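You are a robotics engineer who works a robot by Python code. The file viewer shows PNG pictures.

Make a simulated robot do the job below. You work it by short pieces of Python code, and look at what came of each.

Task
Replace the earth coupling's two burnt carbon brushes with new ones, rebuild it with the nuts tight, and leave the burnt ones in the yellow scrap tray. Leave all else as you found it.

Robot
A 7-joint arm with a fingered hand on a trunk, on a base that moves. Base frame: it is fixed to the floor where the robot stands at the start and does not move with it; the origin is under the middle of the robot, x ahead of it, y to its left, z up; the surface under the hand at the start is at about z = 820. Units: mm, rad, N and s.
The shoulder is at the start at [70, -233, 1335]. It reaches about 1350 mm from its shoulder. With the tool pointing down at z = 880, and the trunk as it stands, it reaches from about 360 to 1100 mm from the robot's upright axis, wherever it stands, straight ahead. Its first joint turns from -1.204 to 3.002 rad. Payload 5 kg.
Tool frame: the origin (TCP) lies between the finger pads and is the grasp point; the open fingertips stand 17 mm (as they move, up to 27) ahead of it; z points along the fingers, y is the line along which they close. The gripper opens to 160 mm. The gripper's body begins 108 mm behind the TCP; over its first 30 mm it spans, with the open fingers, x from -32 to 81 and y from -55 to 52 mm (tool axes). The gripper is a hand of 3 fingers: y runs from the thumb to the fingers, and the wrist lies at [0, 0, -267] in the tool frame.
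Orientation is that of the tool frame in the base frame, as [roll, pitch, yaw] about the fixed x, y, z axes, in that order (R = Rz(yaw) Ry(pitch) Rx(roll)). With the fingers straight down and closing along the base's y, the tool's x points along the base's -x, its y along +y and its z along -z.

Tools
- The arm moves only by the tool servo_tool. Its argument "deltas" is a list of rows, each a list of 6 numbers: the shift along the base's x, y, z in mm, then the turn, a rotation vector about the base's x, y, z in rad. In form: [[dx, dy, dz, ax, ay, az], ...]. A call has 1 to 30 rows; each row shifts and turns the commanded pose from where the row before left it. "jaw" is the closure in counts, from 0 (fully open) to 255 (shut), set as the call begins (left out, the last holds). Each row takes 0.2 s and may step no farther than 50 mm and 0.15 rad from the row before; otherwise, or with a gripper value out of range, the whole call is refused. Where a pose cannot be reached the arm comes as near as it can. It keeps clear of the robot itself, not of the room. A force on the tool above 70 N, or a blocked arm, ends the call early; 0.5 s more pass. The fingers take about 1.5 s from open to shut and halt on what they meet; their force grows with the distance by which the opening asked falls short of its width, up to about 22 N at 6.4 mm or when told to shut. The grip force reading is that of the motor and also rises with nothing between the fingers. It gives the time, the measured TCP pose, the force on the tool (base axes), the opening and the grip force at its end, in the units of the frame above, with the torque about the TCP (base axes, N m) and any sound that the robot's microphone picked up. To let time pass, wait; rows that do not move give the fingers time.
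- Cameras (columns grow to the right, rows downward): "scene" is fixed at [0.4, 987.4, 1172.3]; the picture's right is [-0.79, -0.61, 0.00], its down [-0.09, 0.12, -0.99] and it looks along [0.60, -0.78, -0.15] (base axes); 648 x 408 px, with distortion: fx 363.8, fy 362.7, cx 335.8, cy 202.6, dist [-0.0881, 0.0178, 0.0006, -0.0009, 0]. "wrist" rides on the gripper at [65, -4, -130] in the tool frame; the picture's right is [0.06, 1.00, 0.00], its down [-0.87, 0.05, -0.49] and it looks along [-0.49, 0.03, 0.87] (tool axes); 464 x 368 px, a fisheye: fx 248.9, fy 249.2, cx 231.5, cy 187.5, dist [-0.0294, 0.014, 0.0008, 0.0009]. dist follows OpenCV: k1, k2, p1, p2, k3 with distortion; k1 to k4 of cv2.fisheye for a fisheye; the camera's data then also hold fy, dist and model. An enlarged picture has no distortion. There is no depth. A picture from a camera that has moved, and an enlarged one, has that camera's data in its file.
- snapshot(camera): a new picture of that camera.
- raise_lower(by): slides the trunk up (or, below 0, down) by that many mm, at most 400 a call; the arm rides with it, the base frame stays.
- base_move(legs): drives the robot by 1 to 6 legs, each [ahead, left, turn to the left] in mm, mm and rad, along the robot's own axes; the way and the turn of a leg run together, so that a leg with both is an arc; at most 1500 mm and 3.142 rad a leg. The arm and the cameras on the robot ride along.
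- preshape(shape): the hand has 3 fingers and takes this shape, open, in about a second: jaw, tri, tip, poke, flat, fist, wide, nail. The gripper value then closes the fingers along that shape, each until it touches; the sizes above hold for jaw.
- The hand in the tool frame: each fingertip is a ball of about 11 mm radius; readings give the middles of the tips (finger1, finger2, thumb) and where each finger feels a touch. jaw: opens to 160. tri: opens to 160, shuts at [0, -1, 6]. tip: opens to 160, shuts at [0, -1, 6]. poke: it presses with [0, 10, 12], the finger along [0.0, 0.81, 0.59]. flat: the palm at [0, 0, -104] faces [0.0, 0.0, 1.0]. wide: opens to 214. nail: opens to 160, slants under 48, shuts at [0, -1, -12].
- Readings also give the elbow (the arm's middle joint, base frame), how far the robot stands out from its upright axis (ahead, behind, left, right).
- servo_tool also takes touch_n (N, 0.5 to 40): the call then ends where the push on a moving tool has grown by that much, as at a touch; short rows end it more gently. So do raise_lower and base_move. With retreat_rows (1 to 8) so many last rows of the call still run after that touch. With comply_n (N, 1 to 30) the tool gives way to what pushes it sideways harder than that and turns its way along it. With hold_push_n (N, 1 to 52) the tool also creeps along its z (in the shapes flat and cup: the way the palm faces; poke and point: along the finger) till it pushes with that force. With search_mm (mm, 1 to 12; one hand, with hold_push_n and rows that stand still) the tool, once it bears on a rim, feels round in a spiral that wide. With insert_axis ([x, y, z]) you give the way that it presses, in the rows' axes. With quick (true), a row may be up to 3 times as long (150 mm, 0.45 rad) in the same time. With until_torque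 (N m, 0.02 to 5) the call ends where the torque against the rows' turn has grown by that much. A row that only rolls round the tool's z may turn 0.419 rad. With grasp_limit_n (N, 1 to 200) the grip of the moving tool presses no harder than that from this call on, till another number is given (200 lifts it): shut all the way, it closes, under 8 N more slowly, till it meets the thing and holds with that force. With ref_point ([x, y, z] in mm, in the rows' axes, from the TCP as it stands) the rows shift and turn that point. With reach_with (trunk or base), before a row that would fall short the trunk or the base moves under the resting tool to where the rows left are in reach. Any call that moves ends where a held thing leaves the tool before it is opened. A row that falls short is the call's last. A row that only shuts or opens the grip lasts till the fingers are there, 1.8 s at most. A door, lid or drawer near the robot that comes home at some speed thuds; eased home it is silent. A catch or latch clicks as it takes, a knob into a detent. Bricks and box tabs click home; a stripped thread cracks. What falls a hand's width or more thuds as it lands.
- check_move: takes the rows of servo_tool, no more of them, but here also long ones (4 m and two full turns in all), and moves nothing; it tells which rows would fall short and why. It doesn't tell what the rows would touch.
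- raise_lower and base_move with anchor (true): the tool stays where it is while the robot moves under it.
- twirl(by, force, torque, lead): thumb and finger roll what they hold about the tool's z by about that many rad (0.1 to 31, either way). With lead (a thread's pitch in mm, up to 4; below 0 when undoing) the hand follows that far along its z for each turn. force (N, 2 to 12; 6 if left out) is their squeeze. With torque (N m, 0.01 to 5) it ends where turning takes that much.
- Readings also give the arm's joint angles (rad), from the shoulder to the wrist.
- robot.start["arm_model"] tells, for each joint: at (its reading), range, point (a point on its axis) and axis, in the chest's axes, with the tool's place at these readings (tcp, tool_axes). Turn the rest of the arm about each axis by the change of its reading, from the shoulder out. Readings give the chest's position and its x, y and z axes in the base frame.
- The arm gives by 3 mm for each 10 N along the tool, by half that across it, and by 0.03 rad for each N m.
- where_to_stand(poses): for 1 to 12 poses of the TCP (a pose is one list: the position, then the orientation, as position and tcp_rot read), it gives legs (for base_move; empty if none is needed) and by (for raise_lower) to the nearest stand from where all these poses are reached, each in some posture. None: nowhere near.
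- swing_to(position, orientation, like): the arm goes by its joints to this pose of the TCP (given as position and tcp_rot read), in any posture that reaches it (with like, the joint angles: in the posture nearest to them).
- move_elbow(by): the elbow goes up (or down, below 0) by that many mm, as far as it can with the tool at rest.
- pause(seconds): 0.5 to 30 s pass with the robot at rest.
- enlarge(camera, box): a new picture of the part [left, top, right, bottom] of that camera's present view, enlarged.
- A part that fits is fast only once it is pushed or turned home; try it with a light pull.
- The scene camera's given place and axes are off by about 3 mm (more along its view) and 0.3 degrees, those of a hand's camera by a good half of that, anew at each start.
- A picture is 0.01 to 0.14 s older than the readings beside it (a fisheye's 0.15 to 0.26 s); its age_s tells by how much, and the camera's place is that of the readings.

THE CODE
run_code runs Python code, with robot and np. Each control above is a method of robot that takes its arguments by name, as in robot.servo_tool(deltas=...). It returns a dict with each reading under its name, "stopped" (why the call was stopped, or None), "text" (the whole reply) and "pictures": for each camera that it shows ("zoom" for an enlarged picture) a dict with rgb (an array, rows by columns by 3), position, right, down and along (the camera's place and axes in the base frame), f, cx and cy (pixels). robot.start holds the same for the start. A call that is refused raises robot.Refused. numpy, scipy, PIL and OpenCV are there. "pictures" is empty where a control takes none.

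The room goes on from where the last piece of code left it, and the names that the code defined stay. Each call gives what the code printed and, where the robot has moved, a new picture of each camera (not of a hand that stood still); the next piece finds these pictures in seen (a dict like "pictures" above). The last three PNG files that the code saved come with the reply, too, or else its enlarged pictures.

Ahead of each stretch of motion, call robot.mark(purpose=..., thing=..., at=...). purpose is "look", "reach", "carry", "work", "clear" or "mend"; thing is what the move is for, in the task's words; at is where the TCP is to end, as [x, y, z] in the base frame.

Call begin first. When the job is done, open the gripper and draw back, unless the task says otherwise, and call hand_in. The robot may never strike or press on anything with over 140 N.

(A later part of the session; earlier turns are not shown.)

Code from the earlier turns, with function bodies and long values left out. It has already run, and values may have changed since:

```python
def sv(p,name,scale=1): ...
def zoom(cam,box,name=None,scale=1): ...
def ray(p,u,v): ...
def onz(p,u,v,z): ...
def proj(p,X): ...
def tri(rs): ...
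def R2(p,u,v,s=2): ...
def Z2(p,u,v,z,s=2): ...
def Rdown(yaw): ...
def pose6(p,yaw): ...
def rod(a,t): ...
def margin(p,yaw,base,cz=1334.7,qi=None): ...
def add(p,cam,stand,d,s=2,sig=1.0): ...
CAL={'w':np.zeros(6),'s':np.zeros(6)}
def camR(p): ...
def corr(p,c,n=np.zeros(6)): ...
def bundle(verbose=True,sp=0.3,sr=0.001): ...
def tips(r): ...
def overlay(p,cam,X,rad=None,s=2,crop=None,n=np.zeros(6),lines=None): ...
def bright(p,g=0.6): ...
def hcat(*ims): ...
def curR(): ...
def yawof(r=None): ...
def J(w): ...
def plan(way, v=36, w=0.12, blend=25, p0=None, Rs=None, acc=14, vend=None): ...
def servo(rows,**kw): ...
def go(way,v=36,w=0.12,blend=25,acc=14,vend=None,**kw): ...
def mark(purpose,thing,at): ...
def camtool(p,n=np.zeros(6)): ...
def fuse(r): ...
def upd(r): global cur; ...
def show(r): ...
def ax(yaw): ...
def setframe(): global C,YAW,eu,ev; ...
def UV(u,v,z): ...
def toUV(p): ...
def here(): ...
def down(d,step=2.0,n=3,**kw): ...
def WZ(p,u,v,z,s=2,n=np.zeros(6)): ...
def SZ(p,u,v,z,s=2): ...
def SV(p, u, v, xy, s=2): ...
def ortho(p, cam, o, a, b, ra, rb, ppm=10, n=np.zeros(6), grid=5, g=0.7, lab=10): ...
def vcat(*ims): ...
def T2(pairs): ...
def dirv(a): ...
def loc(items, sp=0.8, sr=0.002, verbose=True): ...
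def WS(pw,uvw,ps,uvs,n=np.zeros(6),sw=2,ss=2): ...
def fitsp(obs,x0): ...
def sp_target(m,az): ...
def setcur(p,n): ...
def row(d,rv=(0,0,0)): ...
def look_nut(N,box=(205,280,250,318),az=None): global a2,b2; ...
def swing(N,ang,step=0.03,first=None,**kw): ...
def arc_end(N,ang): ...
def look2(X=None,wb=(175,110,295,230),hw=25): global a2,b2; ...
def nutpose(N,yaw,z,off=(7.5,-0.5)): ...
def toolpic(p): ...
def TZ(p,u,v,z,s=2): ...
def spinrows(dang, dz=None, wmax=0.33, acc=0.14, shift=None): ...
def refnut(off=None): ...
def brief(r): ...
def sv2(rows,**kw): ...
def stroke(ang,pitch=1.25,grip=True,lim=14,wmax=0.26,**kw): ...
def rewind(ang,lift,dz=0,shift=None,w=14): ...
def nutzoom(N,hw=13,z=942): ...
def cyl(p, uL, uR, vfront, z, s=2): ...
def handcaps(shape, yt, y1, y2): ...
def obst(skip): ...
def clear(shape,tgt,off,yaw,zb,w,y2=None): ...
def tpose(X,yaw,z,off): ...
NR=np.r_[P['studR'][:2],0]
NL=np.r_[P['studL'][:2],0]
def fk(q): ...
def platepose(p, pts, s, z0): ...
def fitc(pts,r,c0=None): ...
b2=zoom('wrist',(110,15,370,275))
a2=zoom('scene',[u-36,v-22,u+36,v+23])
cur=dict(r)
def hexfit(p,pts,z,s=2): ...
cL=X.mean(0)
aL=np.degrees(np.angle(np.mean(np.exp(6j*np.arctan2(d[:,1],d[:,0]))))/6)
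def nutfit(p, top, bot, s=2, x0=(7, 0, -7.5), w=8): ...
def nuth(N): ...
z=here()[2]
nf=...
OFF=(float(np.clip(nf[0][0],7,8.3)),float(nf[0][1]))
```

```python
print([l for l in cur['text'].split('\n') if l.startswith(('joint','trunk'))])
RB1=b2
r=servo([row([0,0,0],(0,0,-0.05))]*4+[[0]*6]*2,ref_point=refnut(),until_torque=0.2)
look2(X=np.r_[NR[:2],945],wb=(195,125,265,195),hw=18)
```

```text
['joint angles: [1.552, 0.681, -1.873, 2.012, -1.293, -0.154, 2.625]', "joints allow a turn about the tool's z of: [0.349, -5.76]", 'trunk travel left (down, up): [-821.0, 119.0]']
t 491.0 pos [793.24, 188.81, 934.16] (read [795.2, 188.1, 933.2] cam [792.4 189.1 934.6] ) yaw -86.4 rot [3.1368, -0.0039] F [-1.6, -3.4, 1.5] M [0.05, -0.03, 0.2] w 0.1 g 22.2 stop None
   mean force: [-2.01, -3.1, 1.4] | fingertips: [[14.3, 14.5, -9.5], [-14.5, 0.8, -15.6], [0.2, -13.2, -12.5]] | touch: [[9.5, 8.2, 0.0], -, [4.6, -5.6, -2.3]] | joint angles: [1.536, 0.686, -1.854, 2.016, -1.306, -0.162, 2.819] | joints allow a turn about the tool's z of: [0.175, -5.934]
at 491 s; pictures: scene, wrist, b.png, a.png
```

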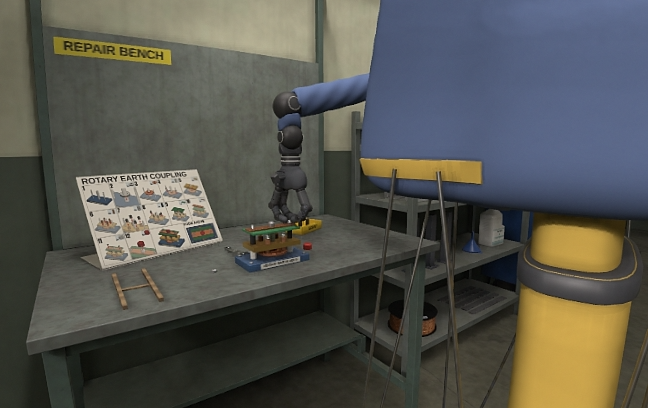

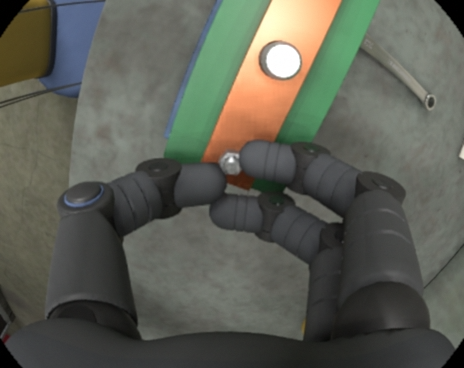

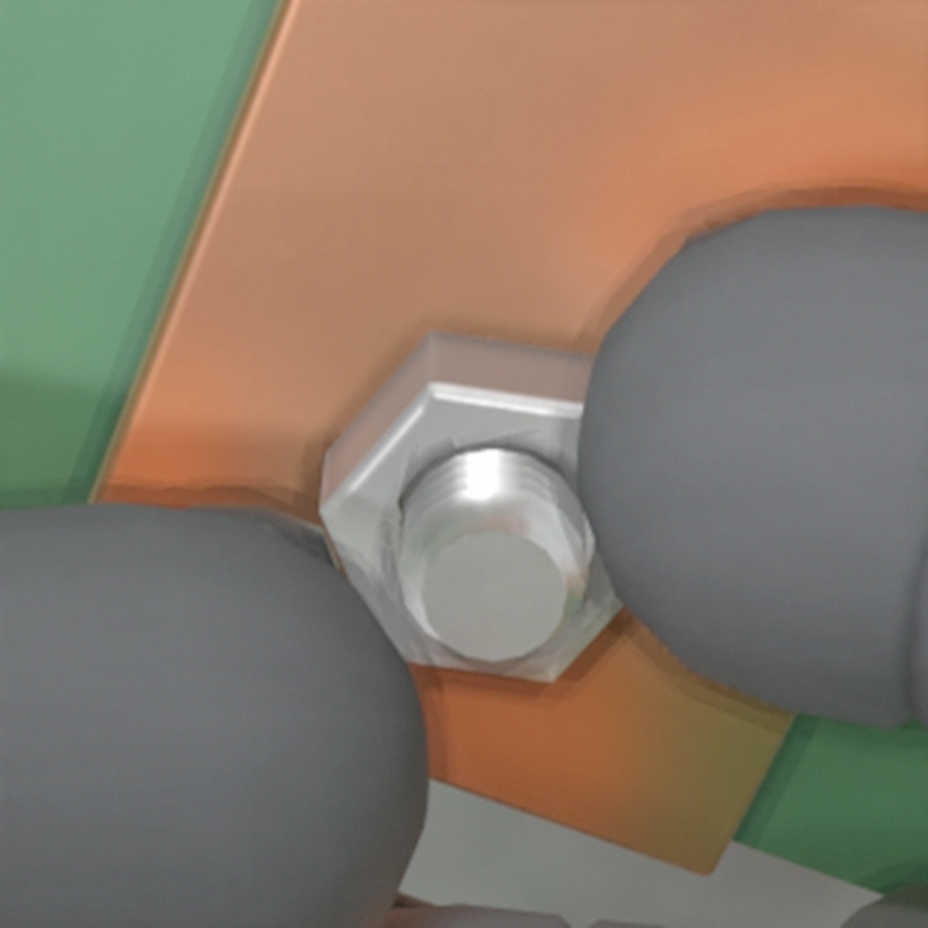

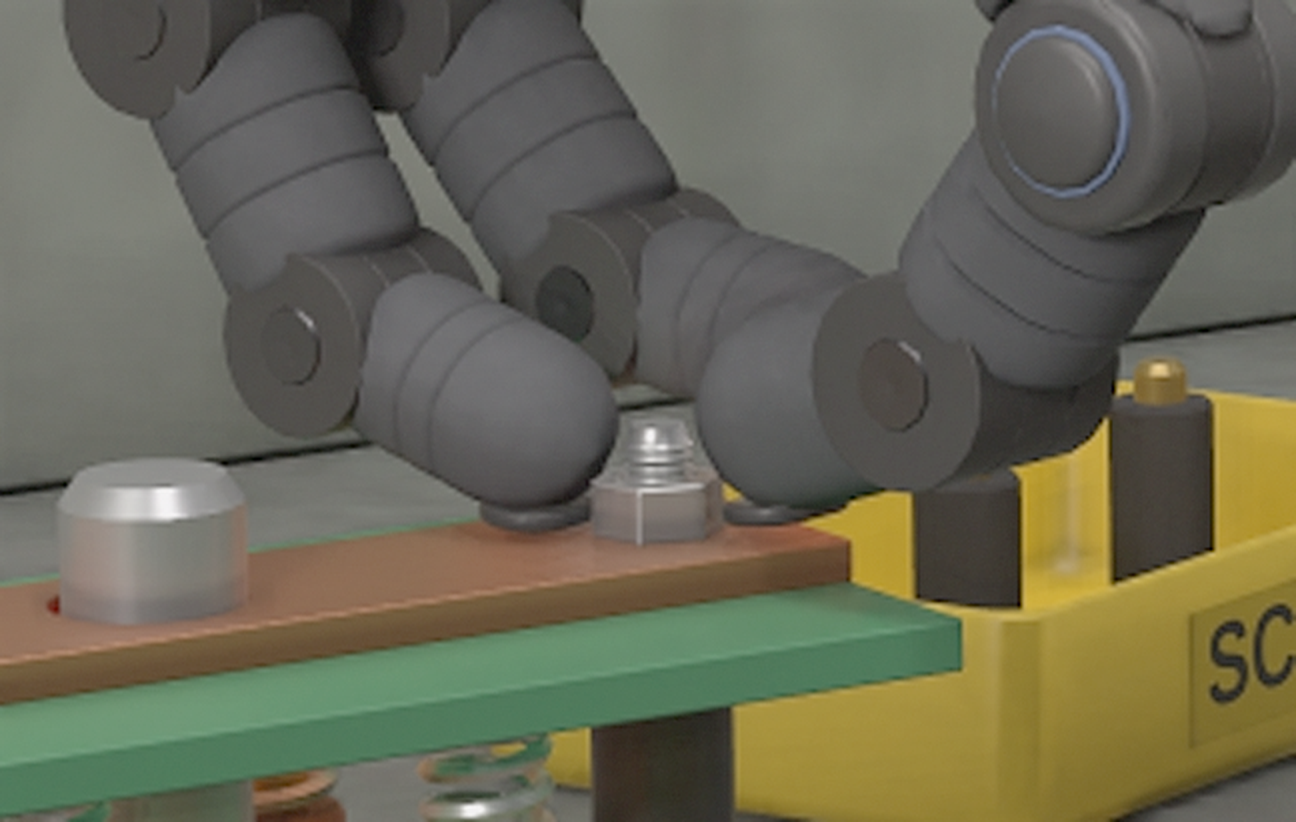

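```python
def pics():
    out=[]
    def walk(k,v,d):
        if isinstance(v,dict):
            if 'rgb' in v and 'position' in v: out.append((k,v))
            elif d<3:
                for kk,vv in list(v.items()): walk(k+'.'+str(kk),vv,d+1)
        elif isinstance(v,(list,tuple)) and d<3 and len(v)<200:
            for i,vv in enumerate(v): walk(k+'[%d]'%i,vv,d+1)
    for k,v in list(globals().items()):
        if not k.startswith('__'): walk(k,v,0)
    return out
L=[];seenid=set()
for k,p in pics():
    if id(p) in seenid: continue
    seenid.add(id(p))
    if abs(p['position'][1]-987.4)<5 and p['f']>1000:
        uv=proj(corr(p,CAL['s']),np.r_[NR[:2],940])[0]
        if 20<uv[0]<630 and 20<uv[1]<390: L.append((k,p));print(k,round(p['f']),np.round(uv))
```

```text
S0 2375 [427.  61.]
S1 2472 [ 81. 111.]
OBS[115][0] 4166 [537.  63.]
SH2 2386 [420. 338.]
S5 4490 [353. 201.]
a2 5107 [329. 230.]
SOPEN 2590 [458. 181.]
s 3240 [481. 121.]
FRHa 2898 [376. 122.]
HOLEa 3896 [393.  94.]
PINFRa 4681 [407.  33.]
SPa3 2582 [536. 102.]
at 491 s; pictures: none, as the robot has not moved
```

```python
def northo(p,N,hw=13,z=940,ppm=16):
    q=corr(p,CAL['s']);d=N+[0,0,z]-q['position'];d[2]=0;d/=np.linalg.norm(d);rt=np.array([d[1],-d[0],0])
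    return ortho(p,'s',N,rt,[0,0,1],(-hw,hw),(z-16,z+10),ppm,grid=2,lab=2)
D=dict(L)
hcat(*[northo(D[k],NR) for k in ('S0','OBS[115][0]','a2')]).save('c.png')
hcat(*[northo(D[k],NR) for k in ('S1','SH2','S5')]).save('b.png')
```

```text
at 491 s; pictures: c.png, b.png
```

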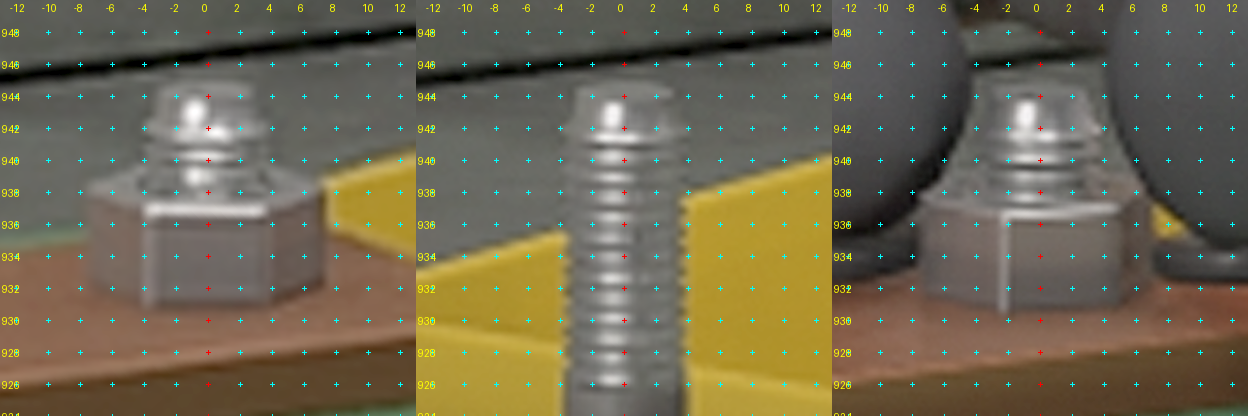

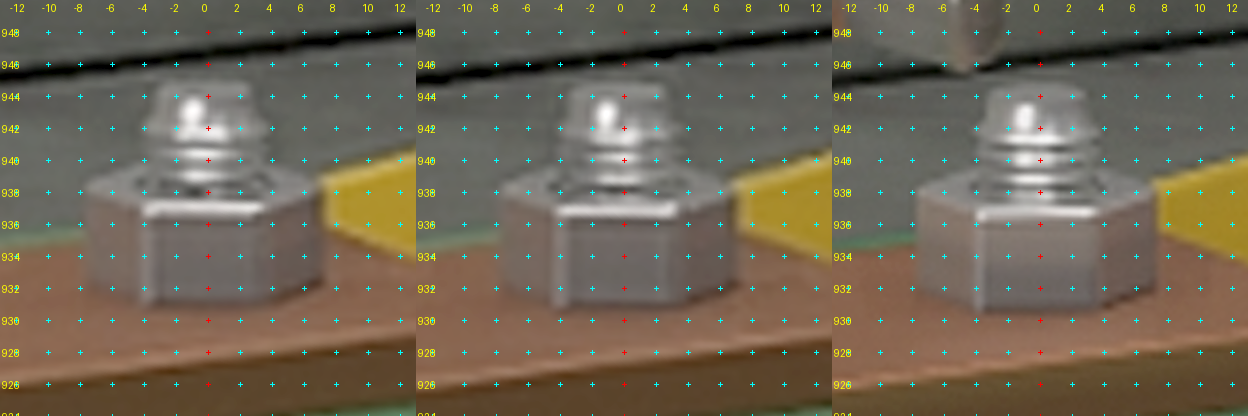

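```python
def rewind2(ang,lift,dz=0,shift=None,w=14,fr=0.22):
    sm=lambda x:np.clip(x,0,1)
    rows=[[0]*6]+spinrows(np.radians(ang),lambda f:lift*min(sm(f/fr),sm((1-f)/0.09))+dz*f,wmax=0.36,acc=0.12,shift=shift)
    return sv2(rows,ref_point=refnut(),quick=True,jaw=J(w))
mark('work','right nut',nutpose(NR,-60,932.5,OFF))
F=np.array([-2.0,-3.1,0])
r=rewind2(130,11.0,dz=-0.4,shift=F*0.15,w=14.5)
look2(X=np.r_[NR[:2],945],wb=(195,125,265,195),hw=18)
```

```text
t 494.3 [798.7 200.  932. ] yaw 43.4 F [-0.1, -1.0, 0.1] M [0.0, -0.01, 0.0] g 0.0 stop None | fingertips: [[15.6, 18.3, -10.9], [-15.7, 16.4, -11.4], [0.0, -19.6, -13.4]]
at 494 s; pictures: scene, wrist, b.png, a.png
```

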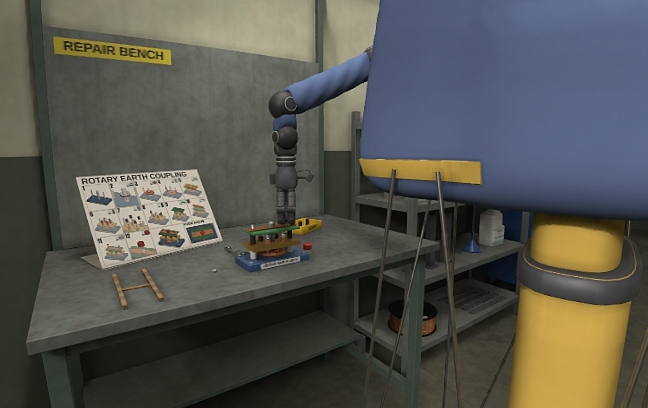

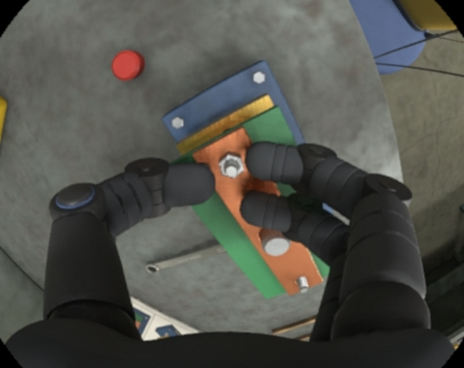

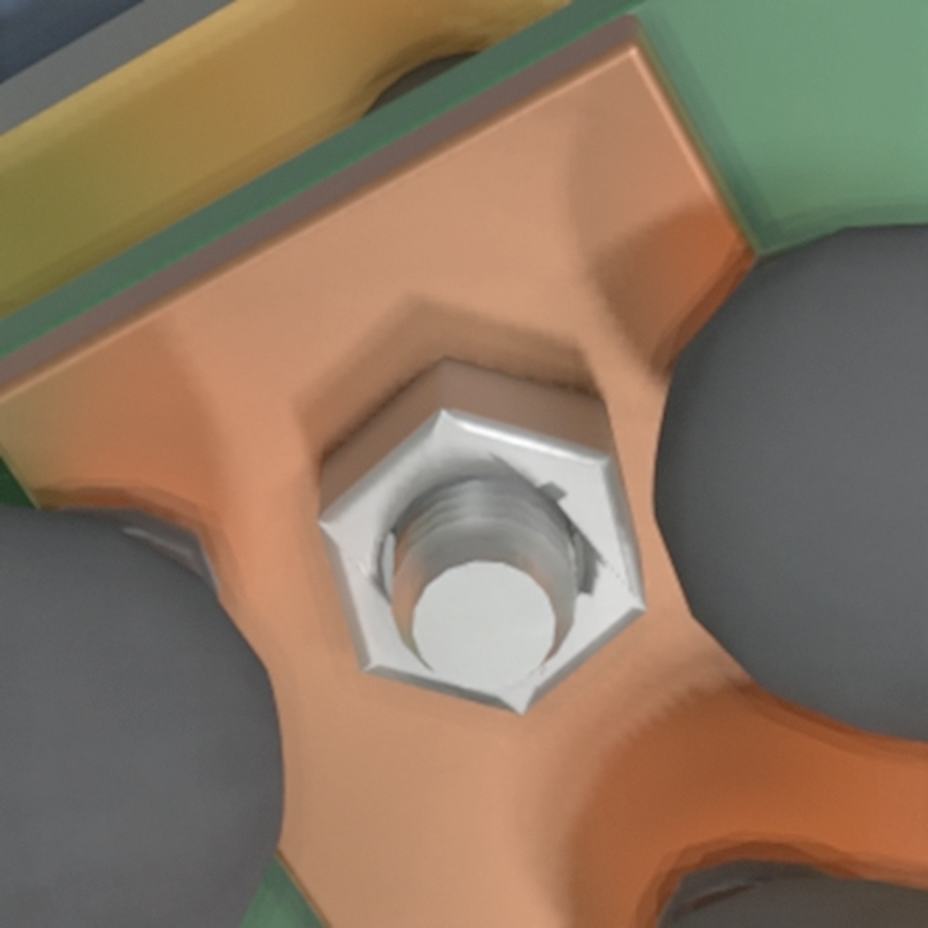

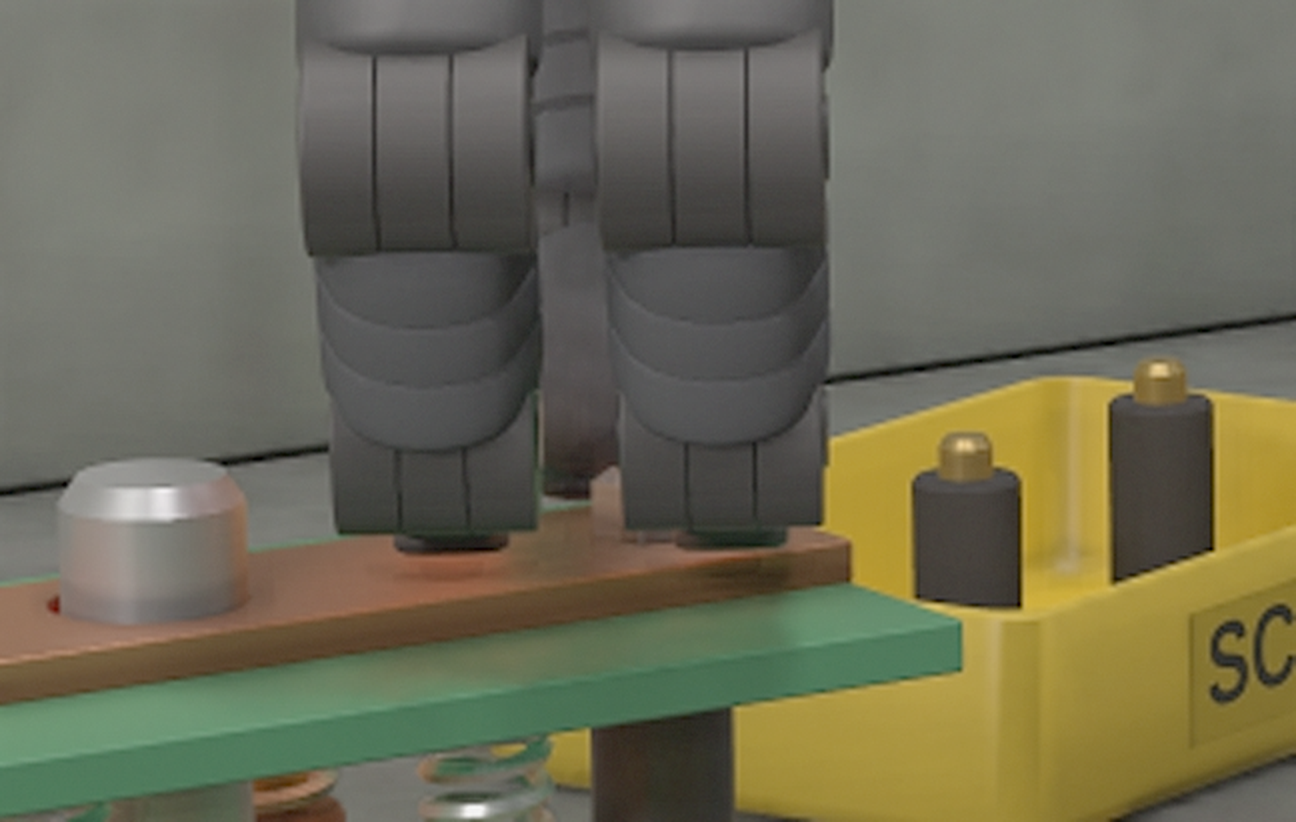

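```python
nf=nutfit(b2,{0:(443,409),1:(611,459),2:(645,609),3:(522,715),4:(365,669),5:(319,524)},{0:(446,356),1:(605,400),5:(321,463)},x0=(7,1,-6));print(nf)
OFF=(float(nf[0][0]),float(nf[0][1]));hex0=yawof()-nf[0][5];print(hex0)
ex,ey=ax(yawof())
rows=[row(-0.7*ex+0.5*ey),[0]*6];r=sv2(rows,jaw=255,grasp_limit_n=200);OFF=(OFF[0]+0.7,OFF[1]-0.5)
rows=spinrows(np.radians(-122),lambda f:-0.2*f,wmax=0.11,acc=0.05)+[[0]*6]*2;print(len(rows))
r=servo(rows,ref_point=refnut(),until_torque=0.4)
look2(X=np.r_[NR[:2],945],wb=(195,125,265,195),hw=18)
northo(a2,NR).save('c.png')
```

```text
(array([  6.07,   1.17,  -4.63,   0.45,   1.08, -16.72]), array([ 0.3,  1.2,  0.2, -0.8,  1. ,  0.3,  0.3, -1.1, -1.7,  1. , -0.3,
       -1. , -1.1, -0. ,  0.1,  0.3,  1.1,  0.1,  1. ,  0.1,  0.2]))
60.132591218763054
t 495.6 [799.3 201.3 932.8] yaw 43.2 F [0.2, -1.2, 1.4] M [0.01, 0.02, 0.01] g 14.0 stop None | fingertips: [[15.3, 14.4, -11.0], [-14.2, 4.9, -14.5], [0.2, -13.6, -13.5]] | touch: [[8.9, 6.6, -0.2], -, [7.0, -5.7, -2.1]]
23
t 500.3 pos [800.16, 183.7, 932.83] (read [801.8, 183.5, 932.8] cam [799.5 183.8 932.8] ) yaw -79.1 rot [3.1343, 0.0021] F [17.9, -20.9, 0.9] M [0.09, 0.03, -0.07] w 0.0 g 22.5 stop None
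   mean force: [18.17, -21.02, 1.04] | fingertips: [[15.0, 9.9, -11.5], [-14.9, 3.6, -14.3], [0.7, -5.9, -14.9]] | touch: [[12.1, 2.4, -2.2], -, [2.9, -1.5, -5.9]] | joint angles: [1.553, 0.672, -1.913, 1.995, -1.257, -0.171, 2.679] | joints allow a turn about the tool's z of: [0.349, -5.76]
at 500 s; pictures: scene, wrist, b.png, a.png, c.png
```

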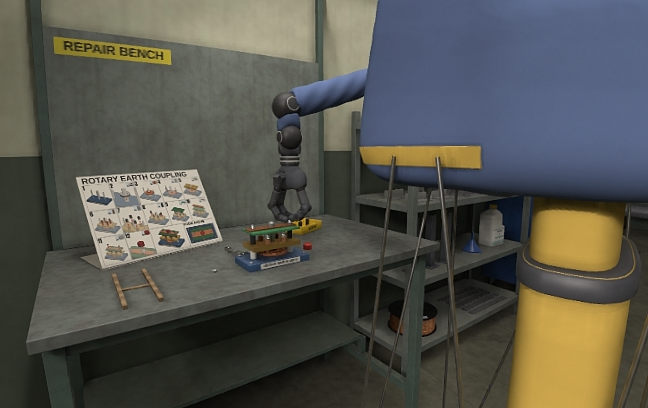

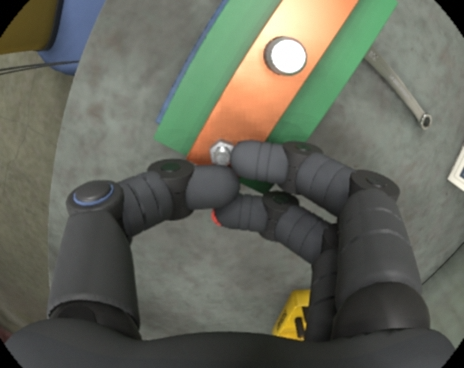

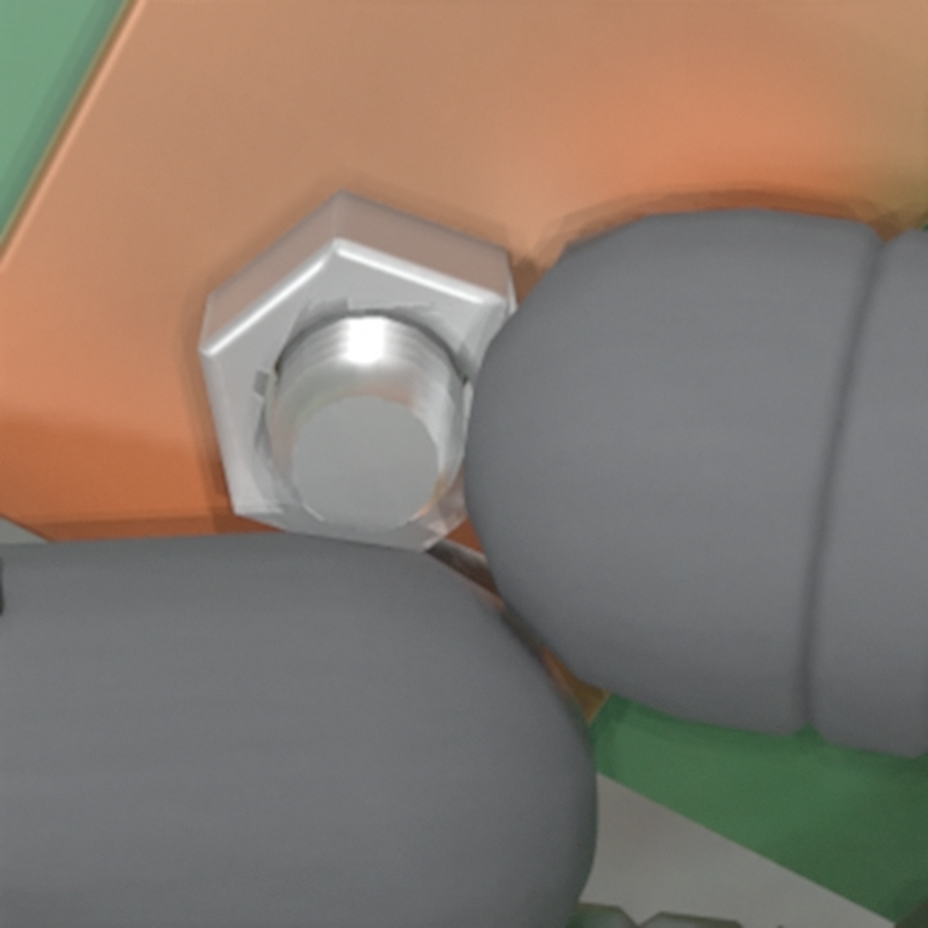

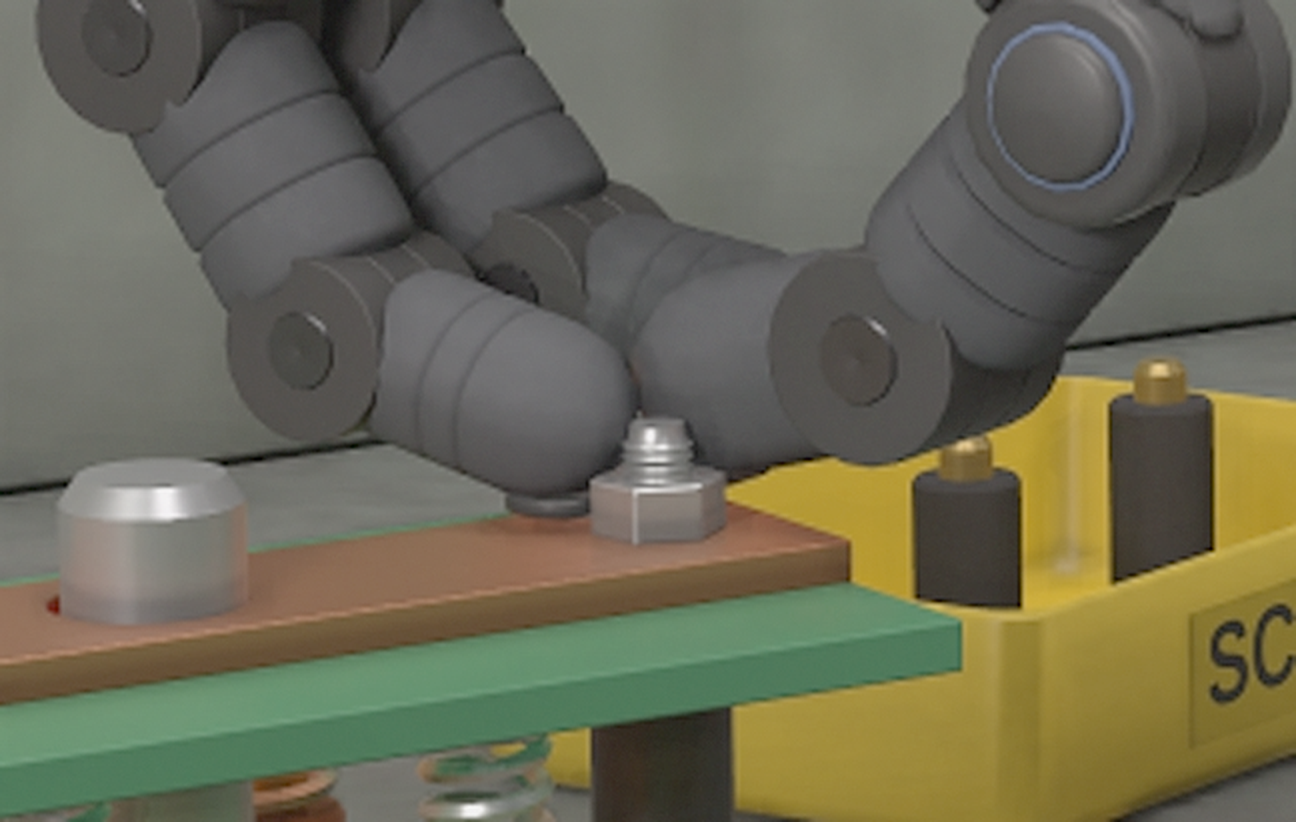

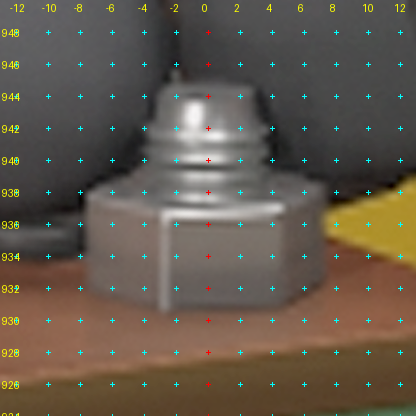

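```python
p=here();mark('clear','right nut',p+[0,0,40])
sv2([row([2.2,-2.3,0]),row([2.2,-2.3,0]),row([0,0,3]),row([0,0,10]),row([0,0,16]),row([0,0,12])],jaw=J(17))
ywL=aL+180+0;ywL=ywL+60*np.round((226-ywL)/60);print(ywL)
NLb=np.r_[cL,0];p=here();T=nutpose(NLb,ywL,850,(7.5,-0.3));mark('reach','left nut',np.r_[T[:2],820])
y0=yawof();way=[(p*0.72+T*0.28,y0+(ywL-y0)*0.3),(p*0.42+T*0.58,y0+(ywL-y0)*0.6),(T.copy(),y0+(ywL-y0)*0.9),(T,ywL)]
way[0][0][2]=985;way[1][0][2]=985;way[2][0][2]=930
rows=plan(way,v=36,w=0.36,blend=25,acc=12,vend=8);print(len(rows),robot.check_move(deltas=rows)['text'])
r=servo(rows,quick=True)
look2(X=np.r_[T[:2],835],wb=(175,85,295,205),hw=25)
s=zoom('scene',[270,212,310,237]);northo(s,NR).save('c.png')
```

```text
t 501.9 [797.2 185.7 973.7] yaw -78.7 F [-0.8, 0.6, -0.2] M [-0.06, -0.01, -0.01] g 0.1 stop None | fingertips: [[13.9, 18.8, -11.8], [-14.5, 19.7, -12.3], [-0.1, -21.1, -13.4]]
237.95041673615455
19 every row is in reach
fingertips at the last pose, as now bent (base frame): [[891.0, 422.0, 862.0], [875.0, 396.0, 862.0], [849.0, 430.0, 863.0]]
t 506.1 pos [866.59, 420.35, 849.38] (read [867.2, 418.7, 849.9] cam [866.3 421.1 849.2] ) yaw -122.1 rot [-3.1354, 0.0021] F [0.5, -0.2, -0.2] M [0.02, 0.01, -0.03] w 17.6 g 0.0 stop None
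   fingertips: [[13.9, 18.8, -11.8], [-14.5, 19.7, -12.3], [-0.1, -21.1, -13.4]] | joint angles: [1.679, 0.08, -2.307, 1.62, -0.84, 0.077, -2.628] | joints allow a turn about the tool's z of: [5.934, -0.524]
at 506 s; pictures: scene, wrist, b.png, a.png, c.png
```

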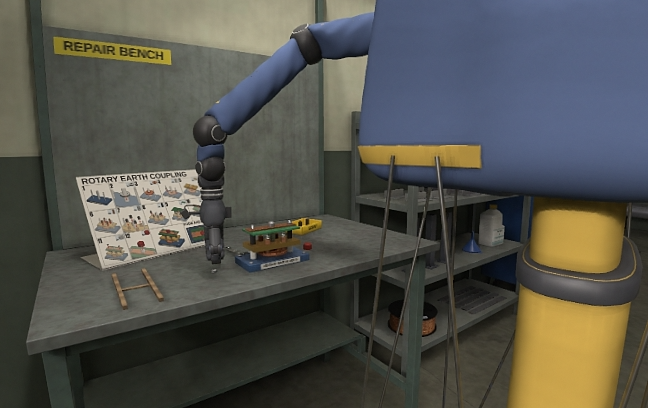

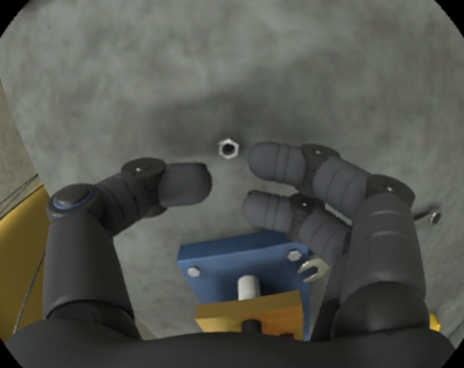

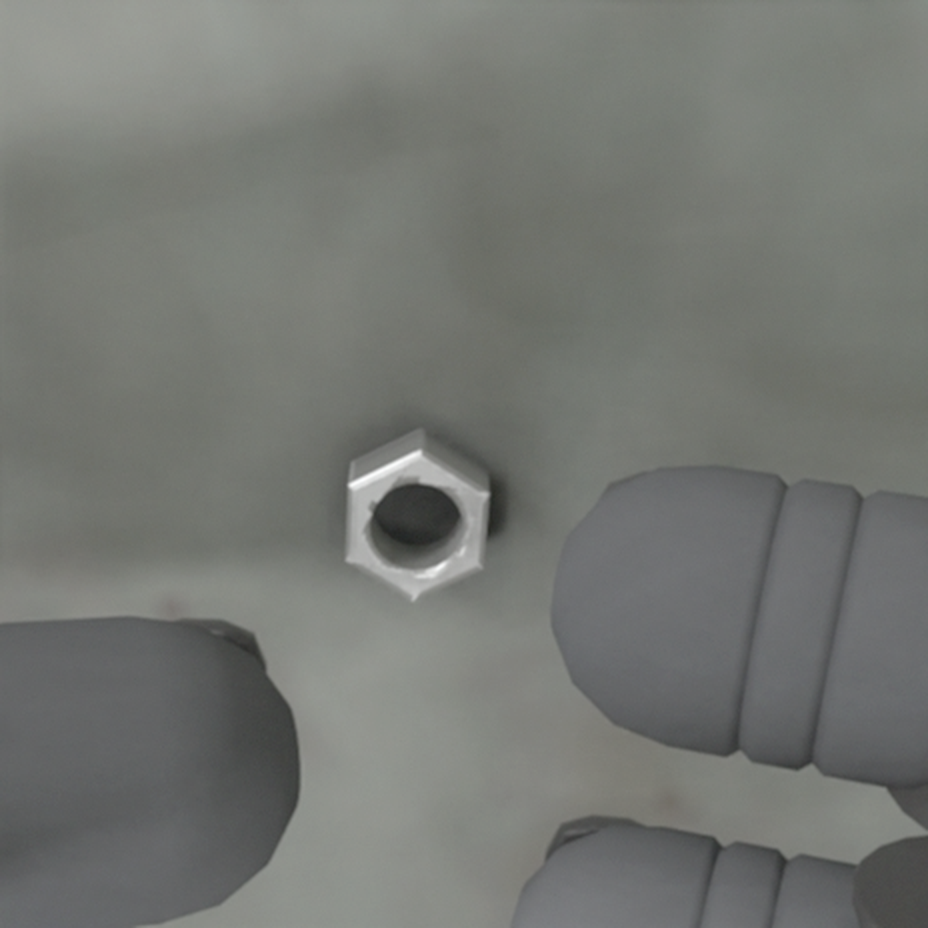

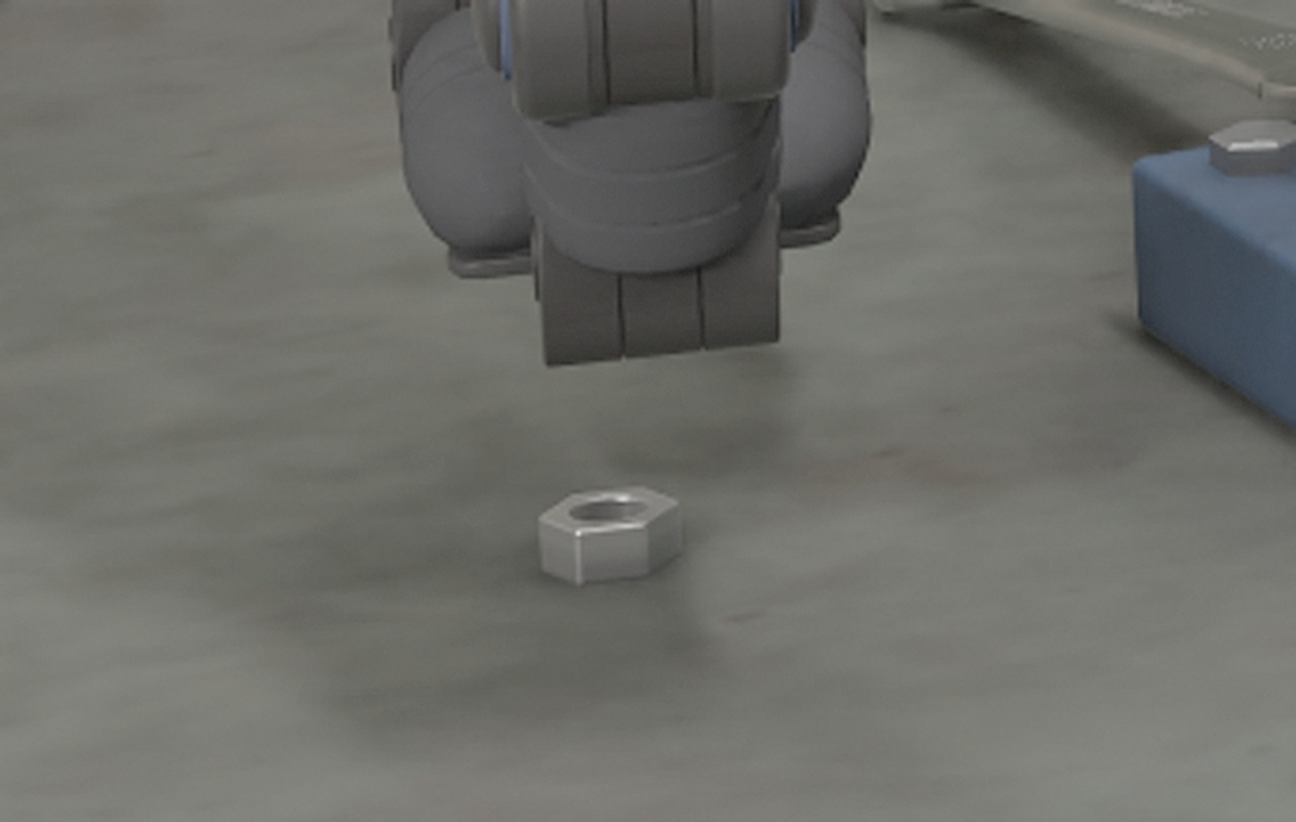

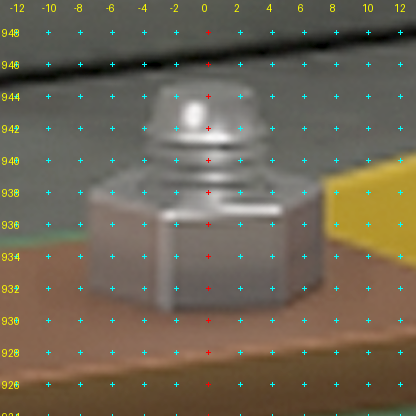

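```python
zt=here()[2]-826.8
c,a,R_=hexfit(b2,[(421,450),(490,492),(483,569),(414,600),(346,562),(348,488)],zt);print(c,a,R_)
ex,ey=ax(yawof());N=here()+c[0]*ex+c[1]*ey;yw=yawof()%360-a;print(N,yw)
T=nutpose(N,yw,822.5,(8.0,-0.3))
r=go([(np.r_[T[:2],838],yw),(T,yw)],v=8,blend=4,acc=4,vend=3)
r=down(4.5,0.9,1.8)
look2(X=np.r_[T[:2],830],wb=(175,95,295,215),hw=25)
```

```text
[ 6.1  -0.52] -0.7 7.42
[869.39 425.8  849.38] 238.64322182158014
t 507.4 pos [865.43, 418.51, 822.13] (read [866.2, 418.0, 821.4] cam [865.1 418.7 822.4] ) yaw -121.4 rot [3.1415, -0.0057] F [0.7, 0.2, 0.6] M [-0.02, 0.02, -0.02] w 17.6 g 0.0 stop None
   fingertips: [[13.9, 18.8, -11.8], [-14.5, 19.7, -12.3], [-0.1, -21.1, -13.4]] | joint angles: [1.646, 0.073, -2.325, 1.597, -0.819, 0.049, -2.651] | joints allow a turn about the tool's z of: [5.934, -0.349]
t 508.8 pos [865.96, 418.51, 819.28] (read [865.9, 418.0, 818.7] cam [866.  418.7 819.5] ) yaw -121.4 rot [-3.1404, -0.0068] F [0.6, 0.5, 0.6] M [0.01, 0.01, -0.02] w 17.6 g 0.1 stop None
   fingertips: [[13.9, 18.8, -11.8], [-14.5, 19.7, -12.3], [-0.1, -21.1, -13.4]] | touch: [-, -, [-0.6, -20.8, -1.2]] | joint angles: [1.641, 0.072, -2.327, 1.593, -0.815, 0.045, -2.653] | joints allow a turn about the tool's z of: [5.934, -0.349]
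at 509 s; pictures: scene, wrist, b.png, a.png
```

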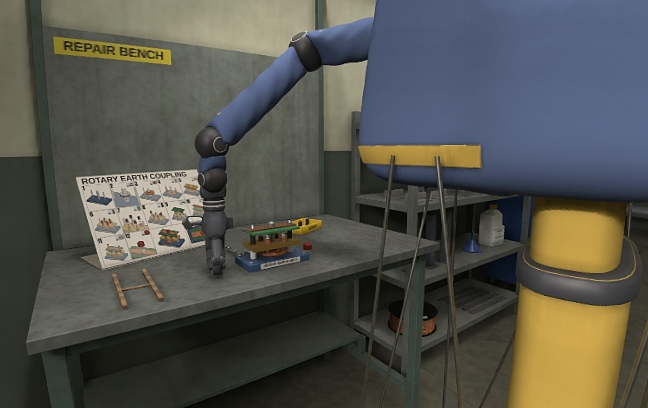

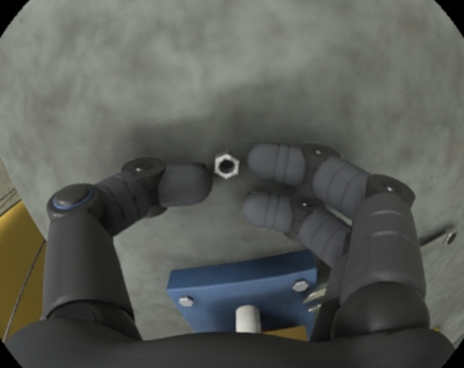

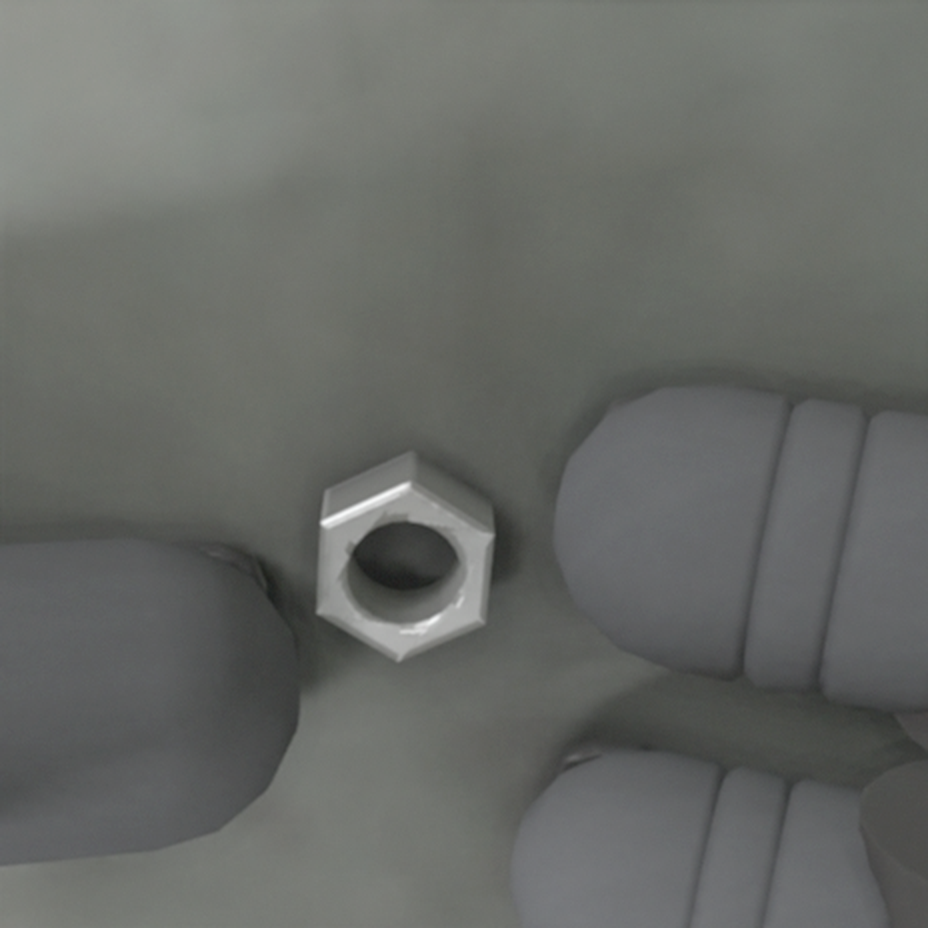

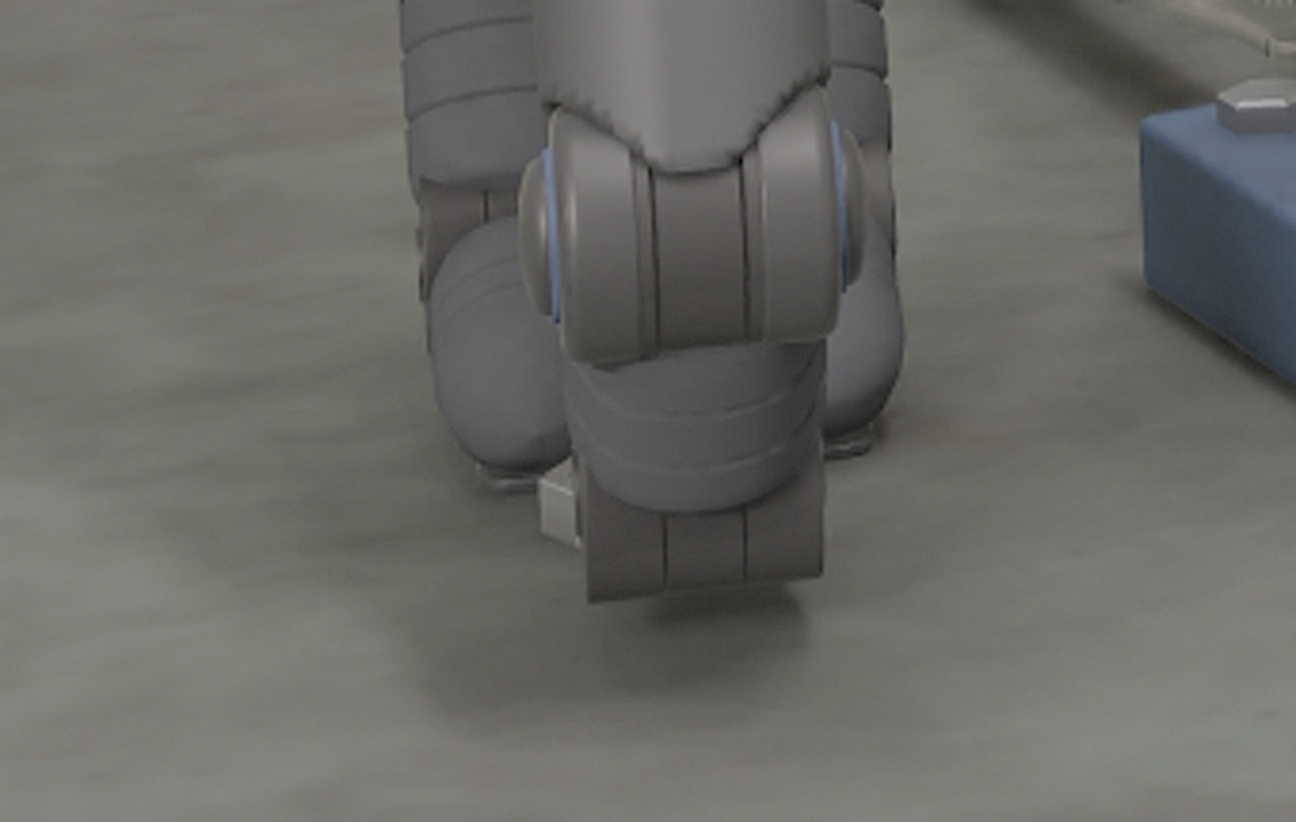

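```python
r=servo([[0]*6,[0]*6],jaw=255,grasp_limit_n=9)
p=here();offn=(7.0,0.5);T=nutpose(NL,238.5,951,offn);mark('carry','left nut',np.r_[T[:2],937])
way=[(np.r_[p[:2],985],238.5),(np.r_[T[:2],985],238.5),(T,238.5)]
rows=plan(way,v=30,blend=25,acc=5,vend=5);print(len(rows),robot.check_move(deltas=rows)['text'])
if r['text'].count('touch: [[')==1: r=servo(rows)
look2(X=np.r_[NL[:2],945],wb=(195,125,265,195),hw=18)
```

```text
t 509.9 pos [865.96, 418.63, 819.37] (read [865.9, 418.1, 818.8] cam [866.  418.9 819.6] ) yaw -121.4 rot [-3.1403, -0.007] F [-0.3, -0.4, 1.2] M [0.01, 0.0, -0.01] w 4.3 g 5.4 stop None
   mean force: [-0.07, -0.12, 0.82] | fingertips: [[14.8, 13.3, -11.7], [-15.4, 8.5, -12.0], [0.5, -15.3, -13.3]] | touch: [[10.9, 5.9, -5.4], -, [6.2, -7.0, -4.1]] | joint angles: [1.641, 0.073, -2.327, 1.593, -0.815, 0.045, -2.653] | joints allow a turn about the tool's z of: [5.934, -0.349]
16 every row is in reach
fingertips at the last pose, as now bent (base frame): [[841.0, 316.0, 962.0], [822.0, 292.0, 963.0], [809.0, 318.0, 963.0]]
t 513.4 pos [820.91, 309.72, 950.71] (read [820.9, 309.2, 950.9] cam [820.9 309.9 950.6] ) yaw -121.4 rot [3.1378, 0.0068] F [0.0, 0.7, 1.0] M [0.05, 0.0, -0.01] w 0.3 g 8.9 stop None
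   fingertips: [[14.8, 13.9, -11.2], [-14.9, 4.9, -14.1], [0.1, -14.1, -13.6]] | touch: [[9.8, 6.6, -4.1], -, [7.3, -5.8, -2.2]] | joint angles: [1.85, 0.295, -2.299, 1.92, -0.89, 0.045, -2.623] | joints allow a turn about the tool's z of: [5.76, -0.349]
at 513 s; pictures: scene, wrist, b.png, a.png
```

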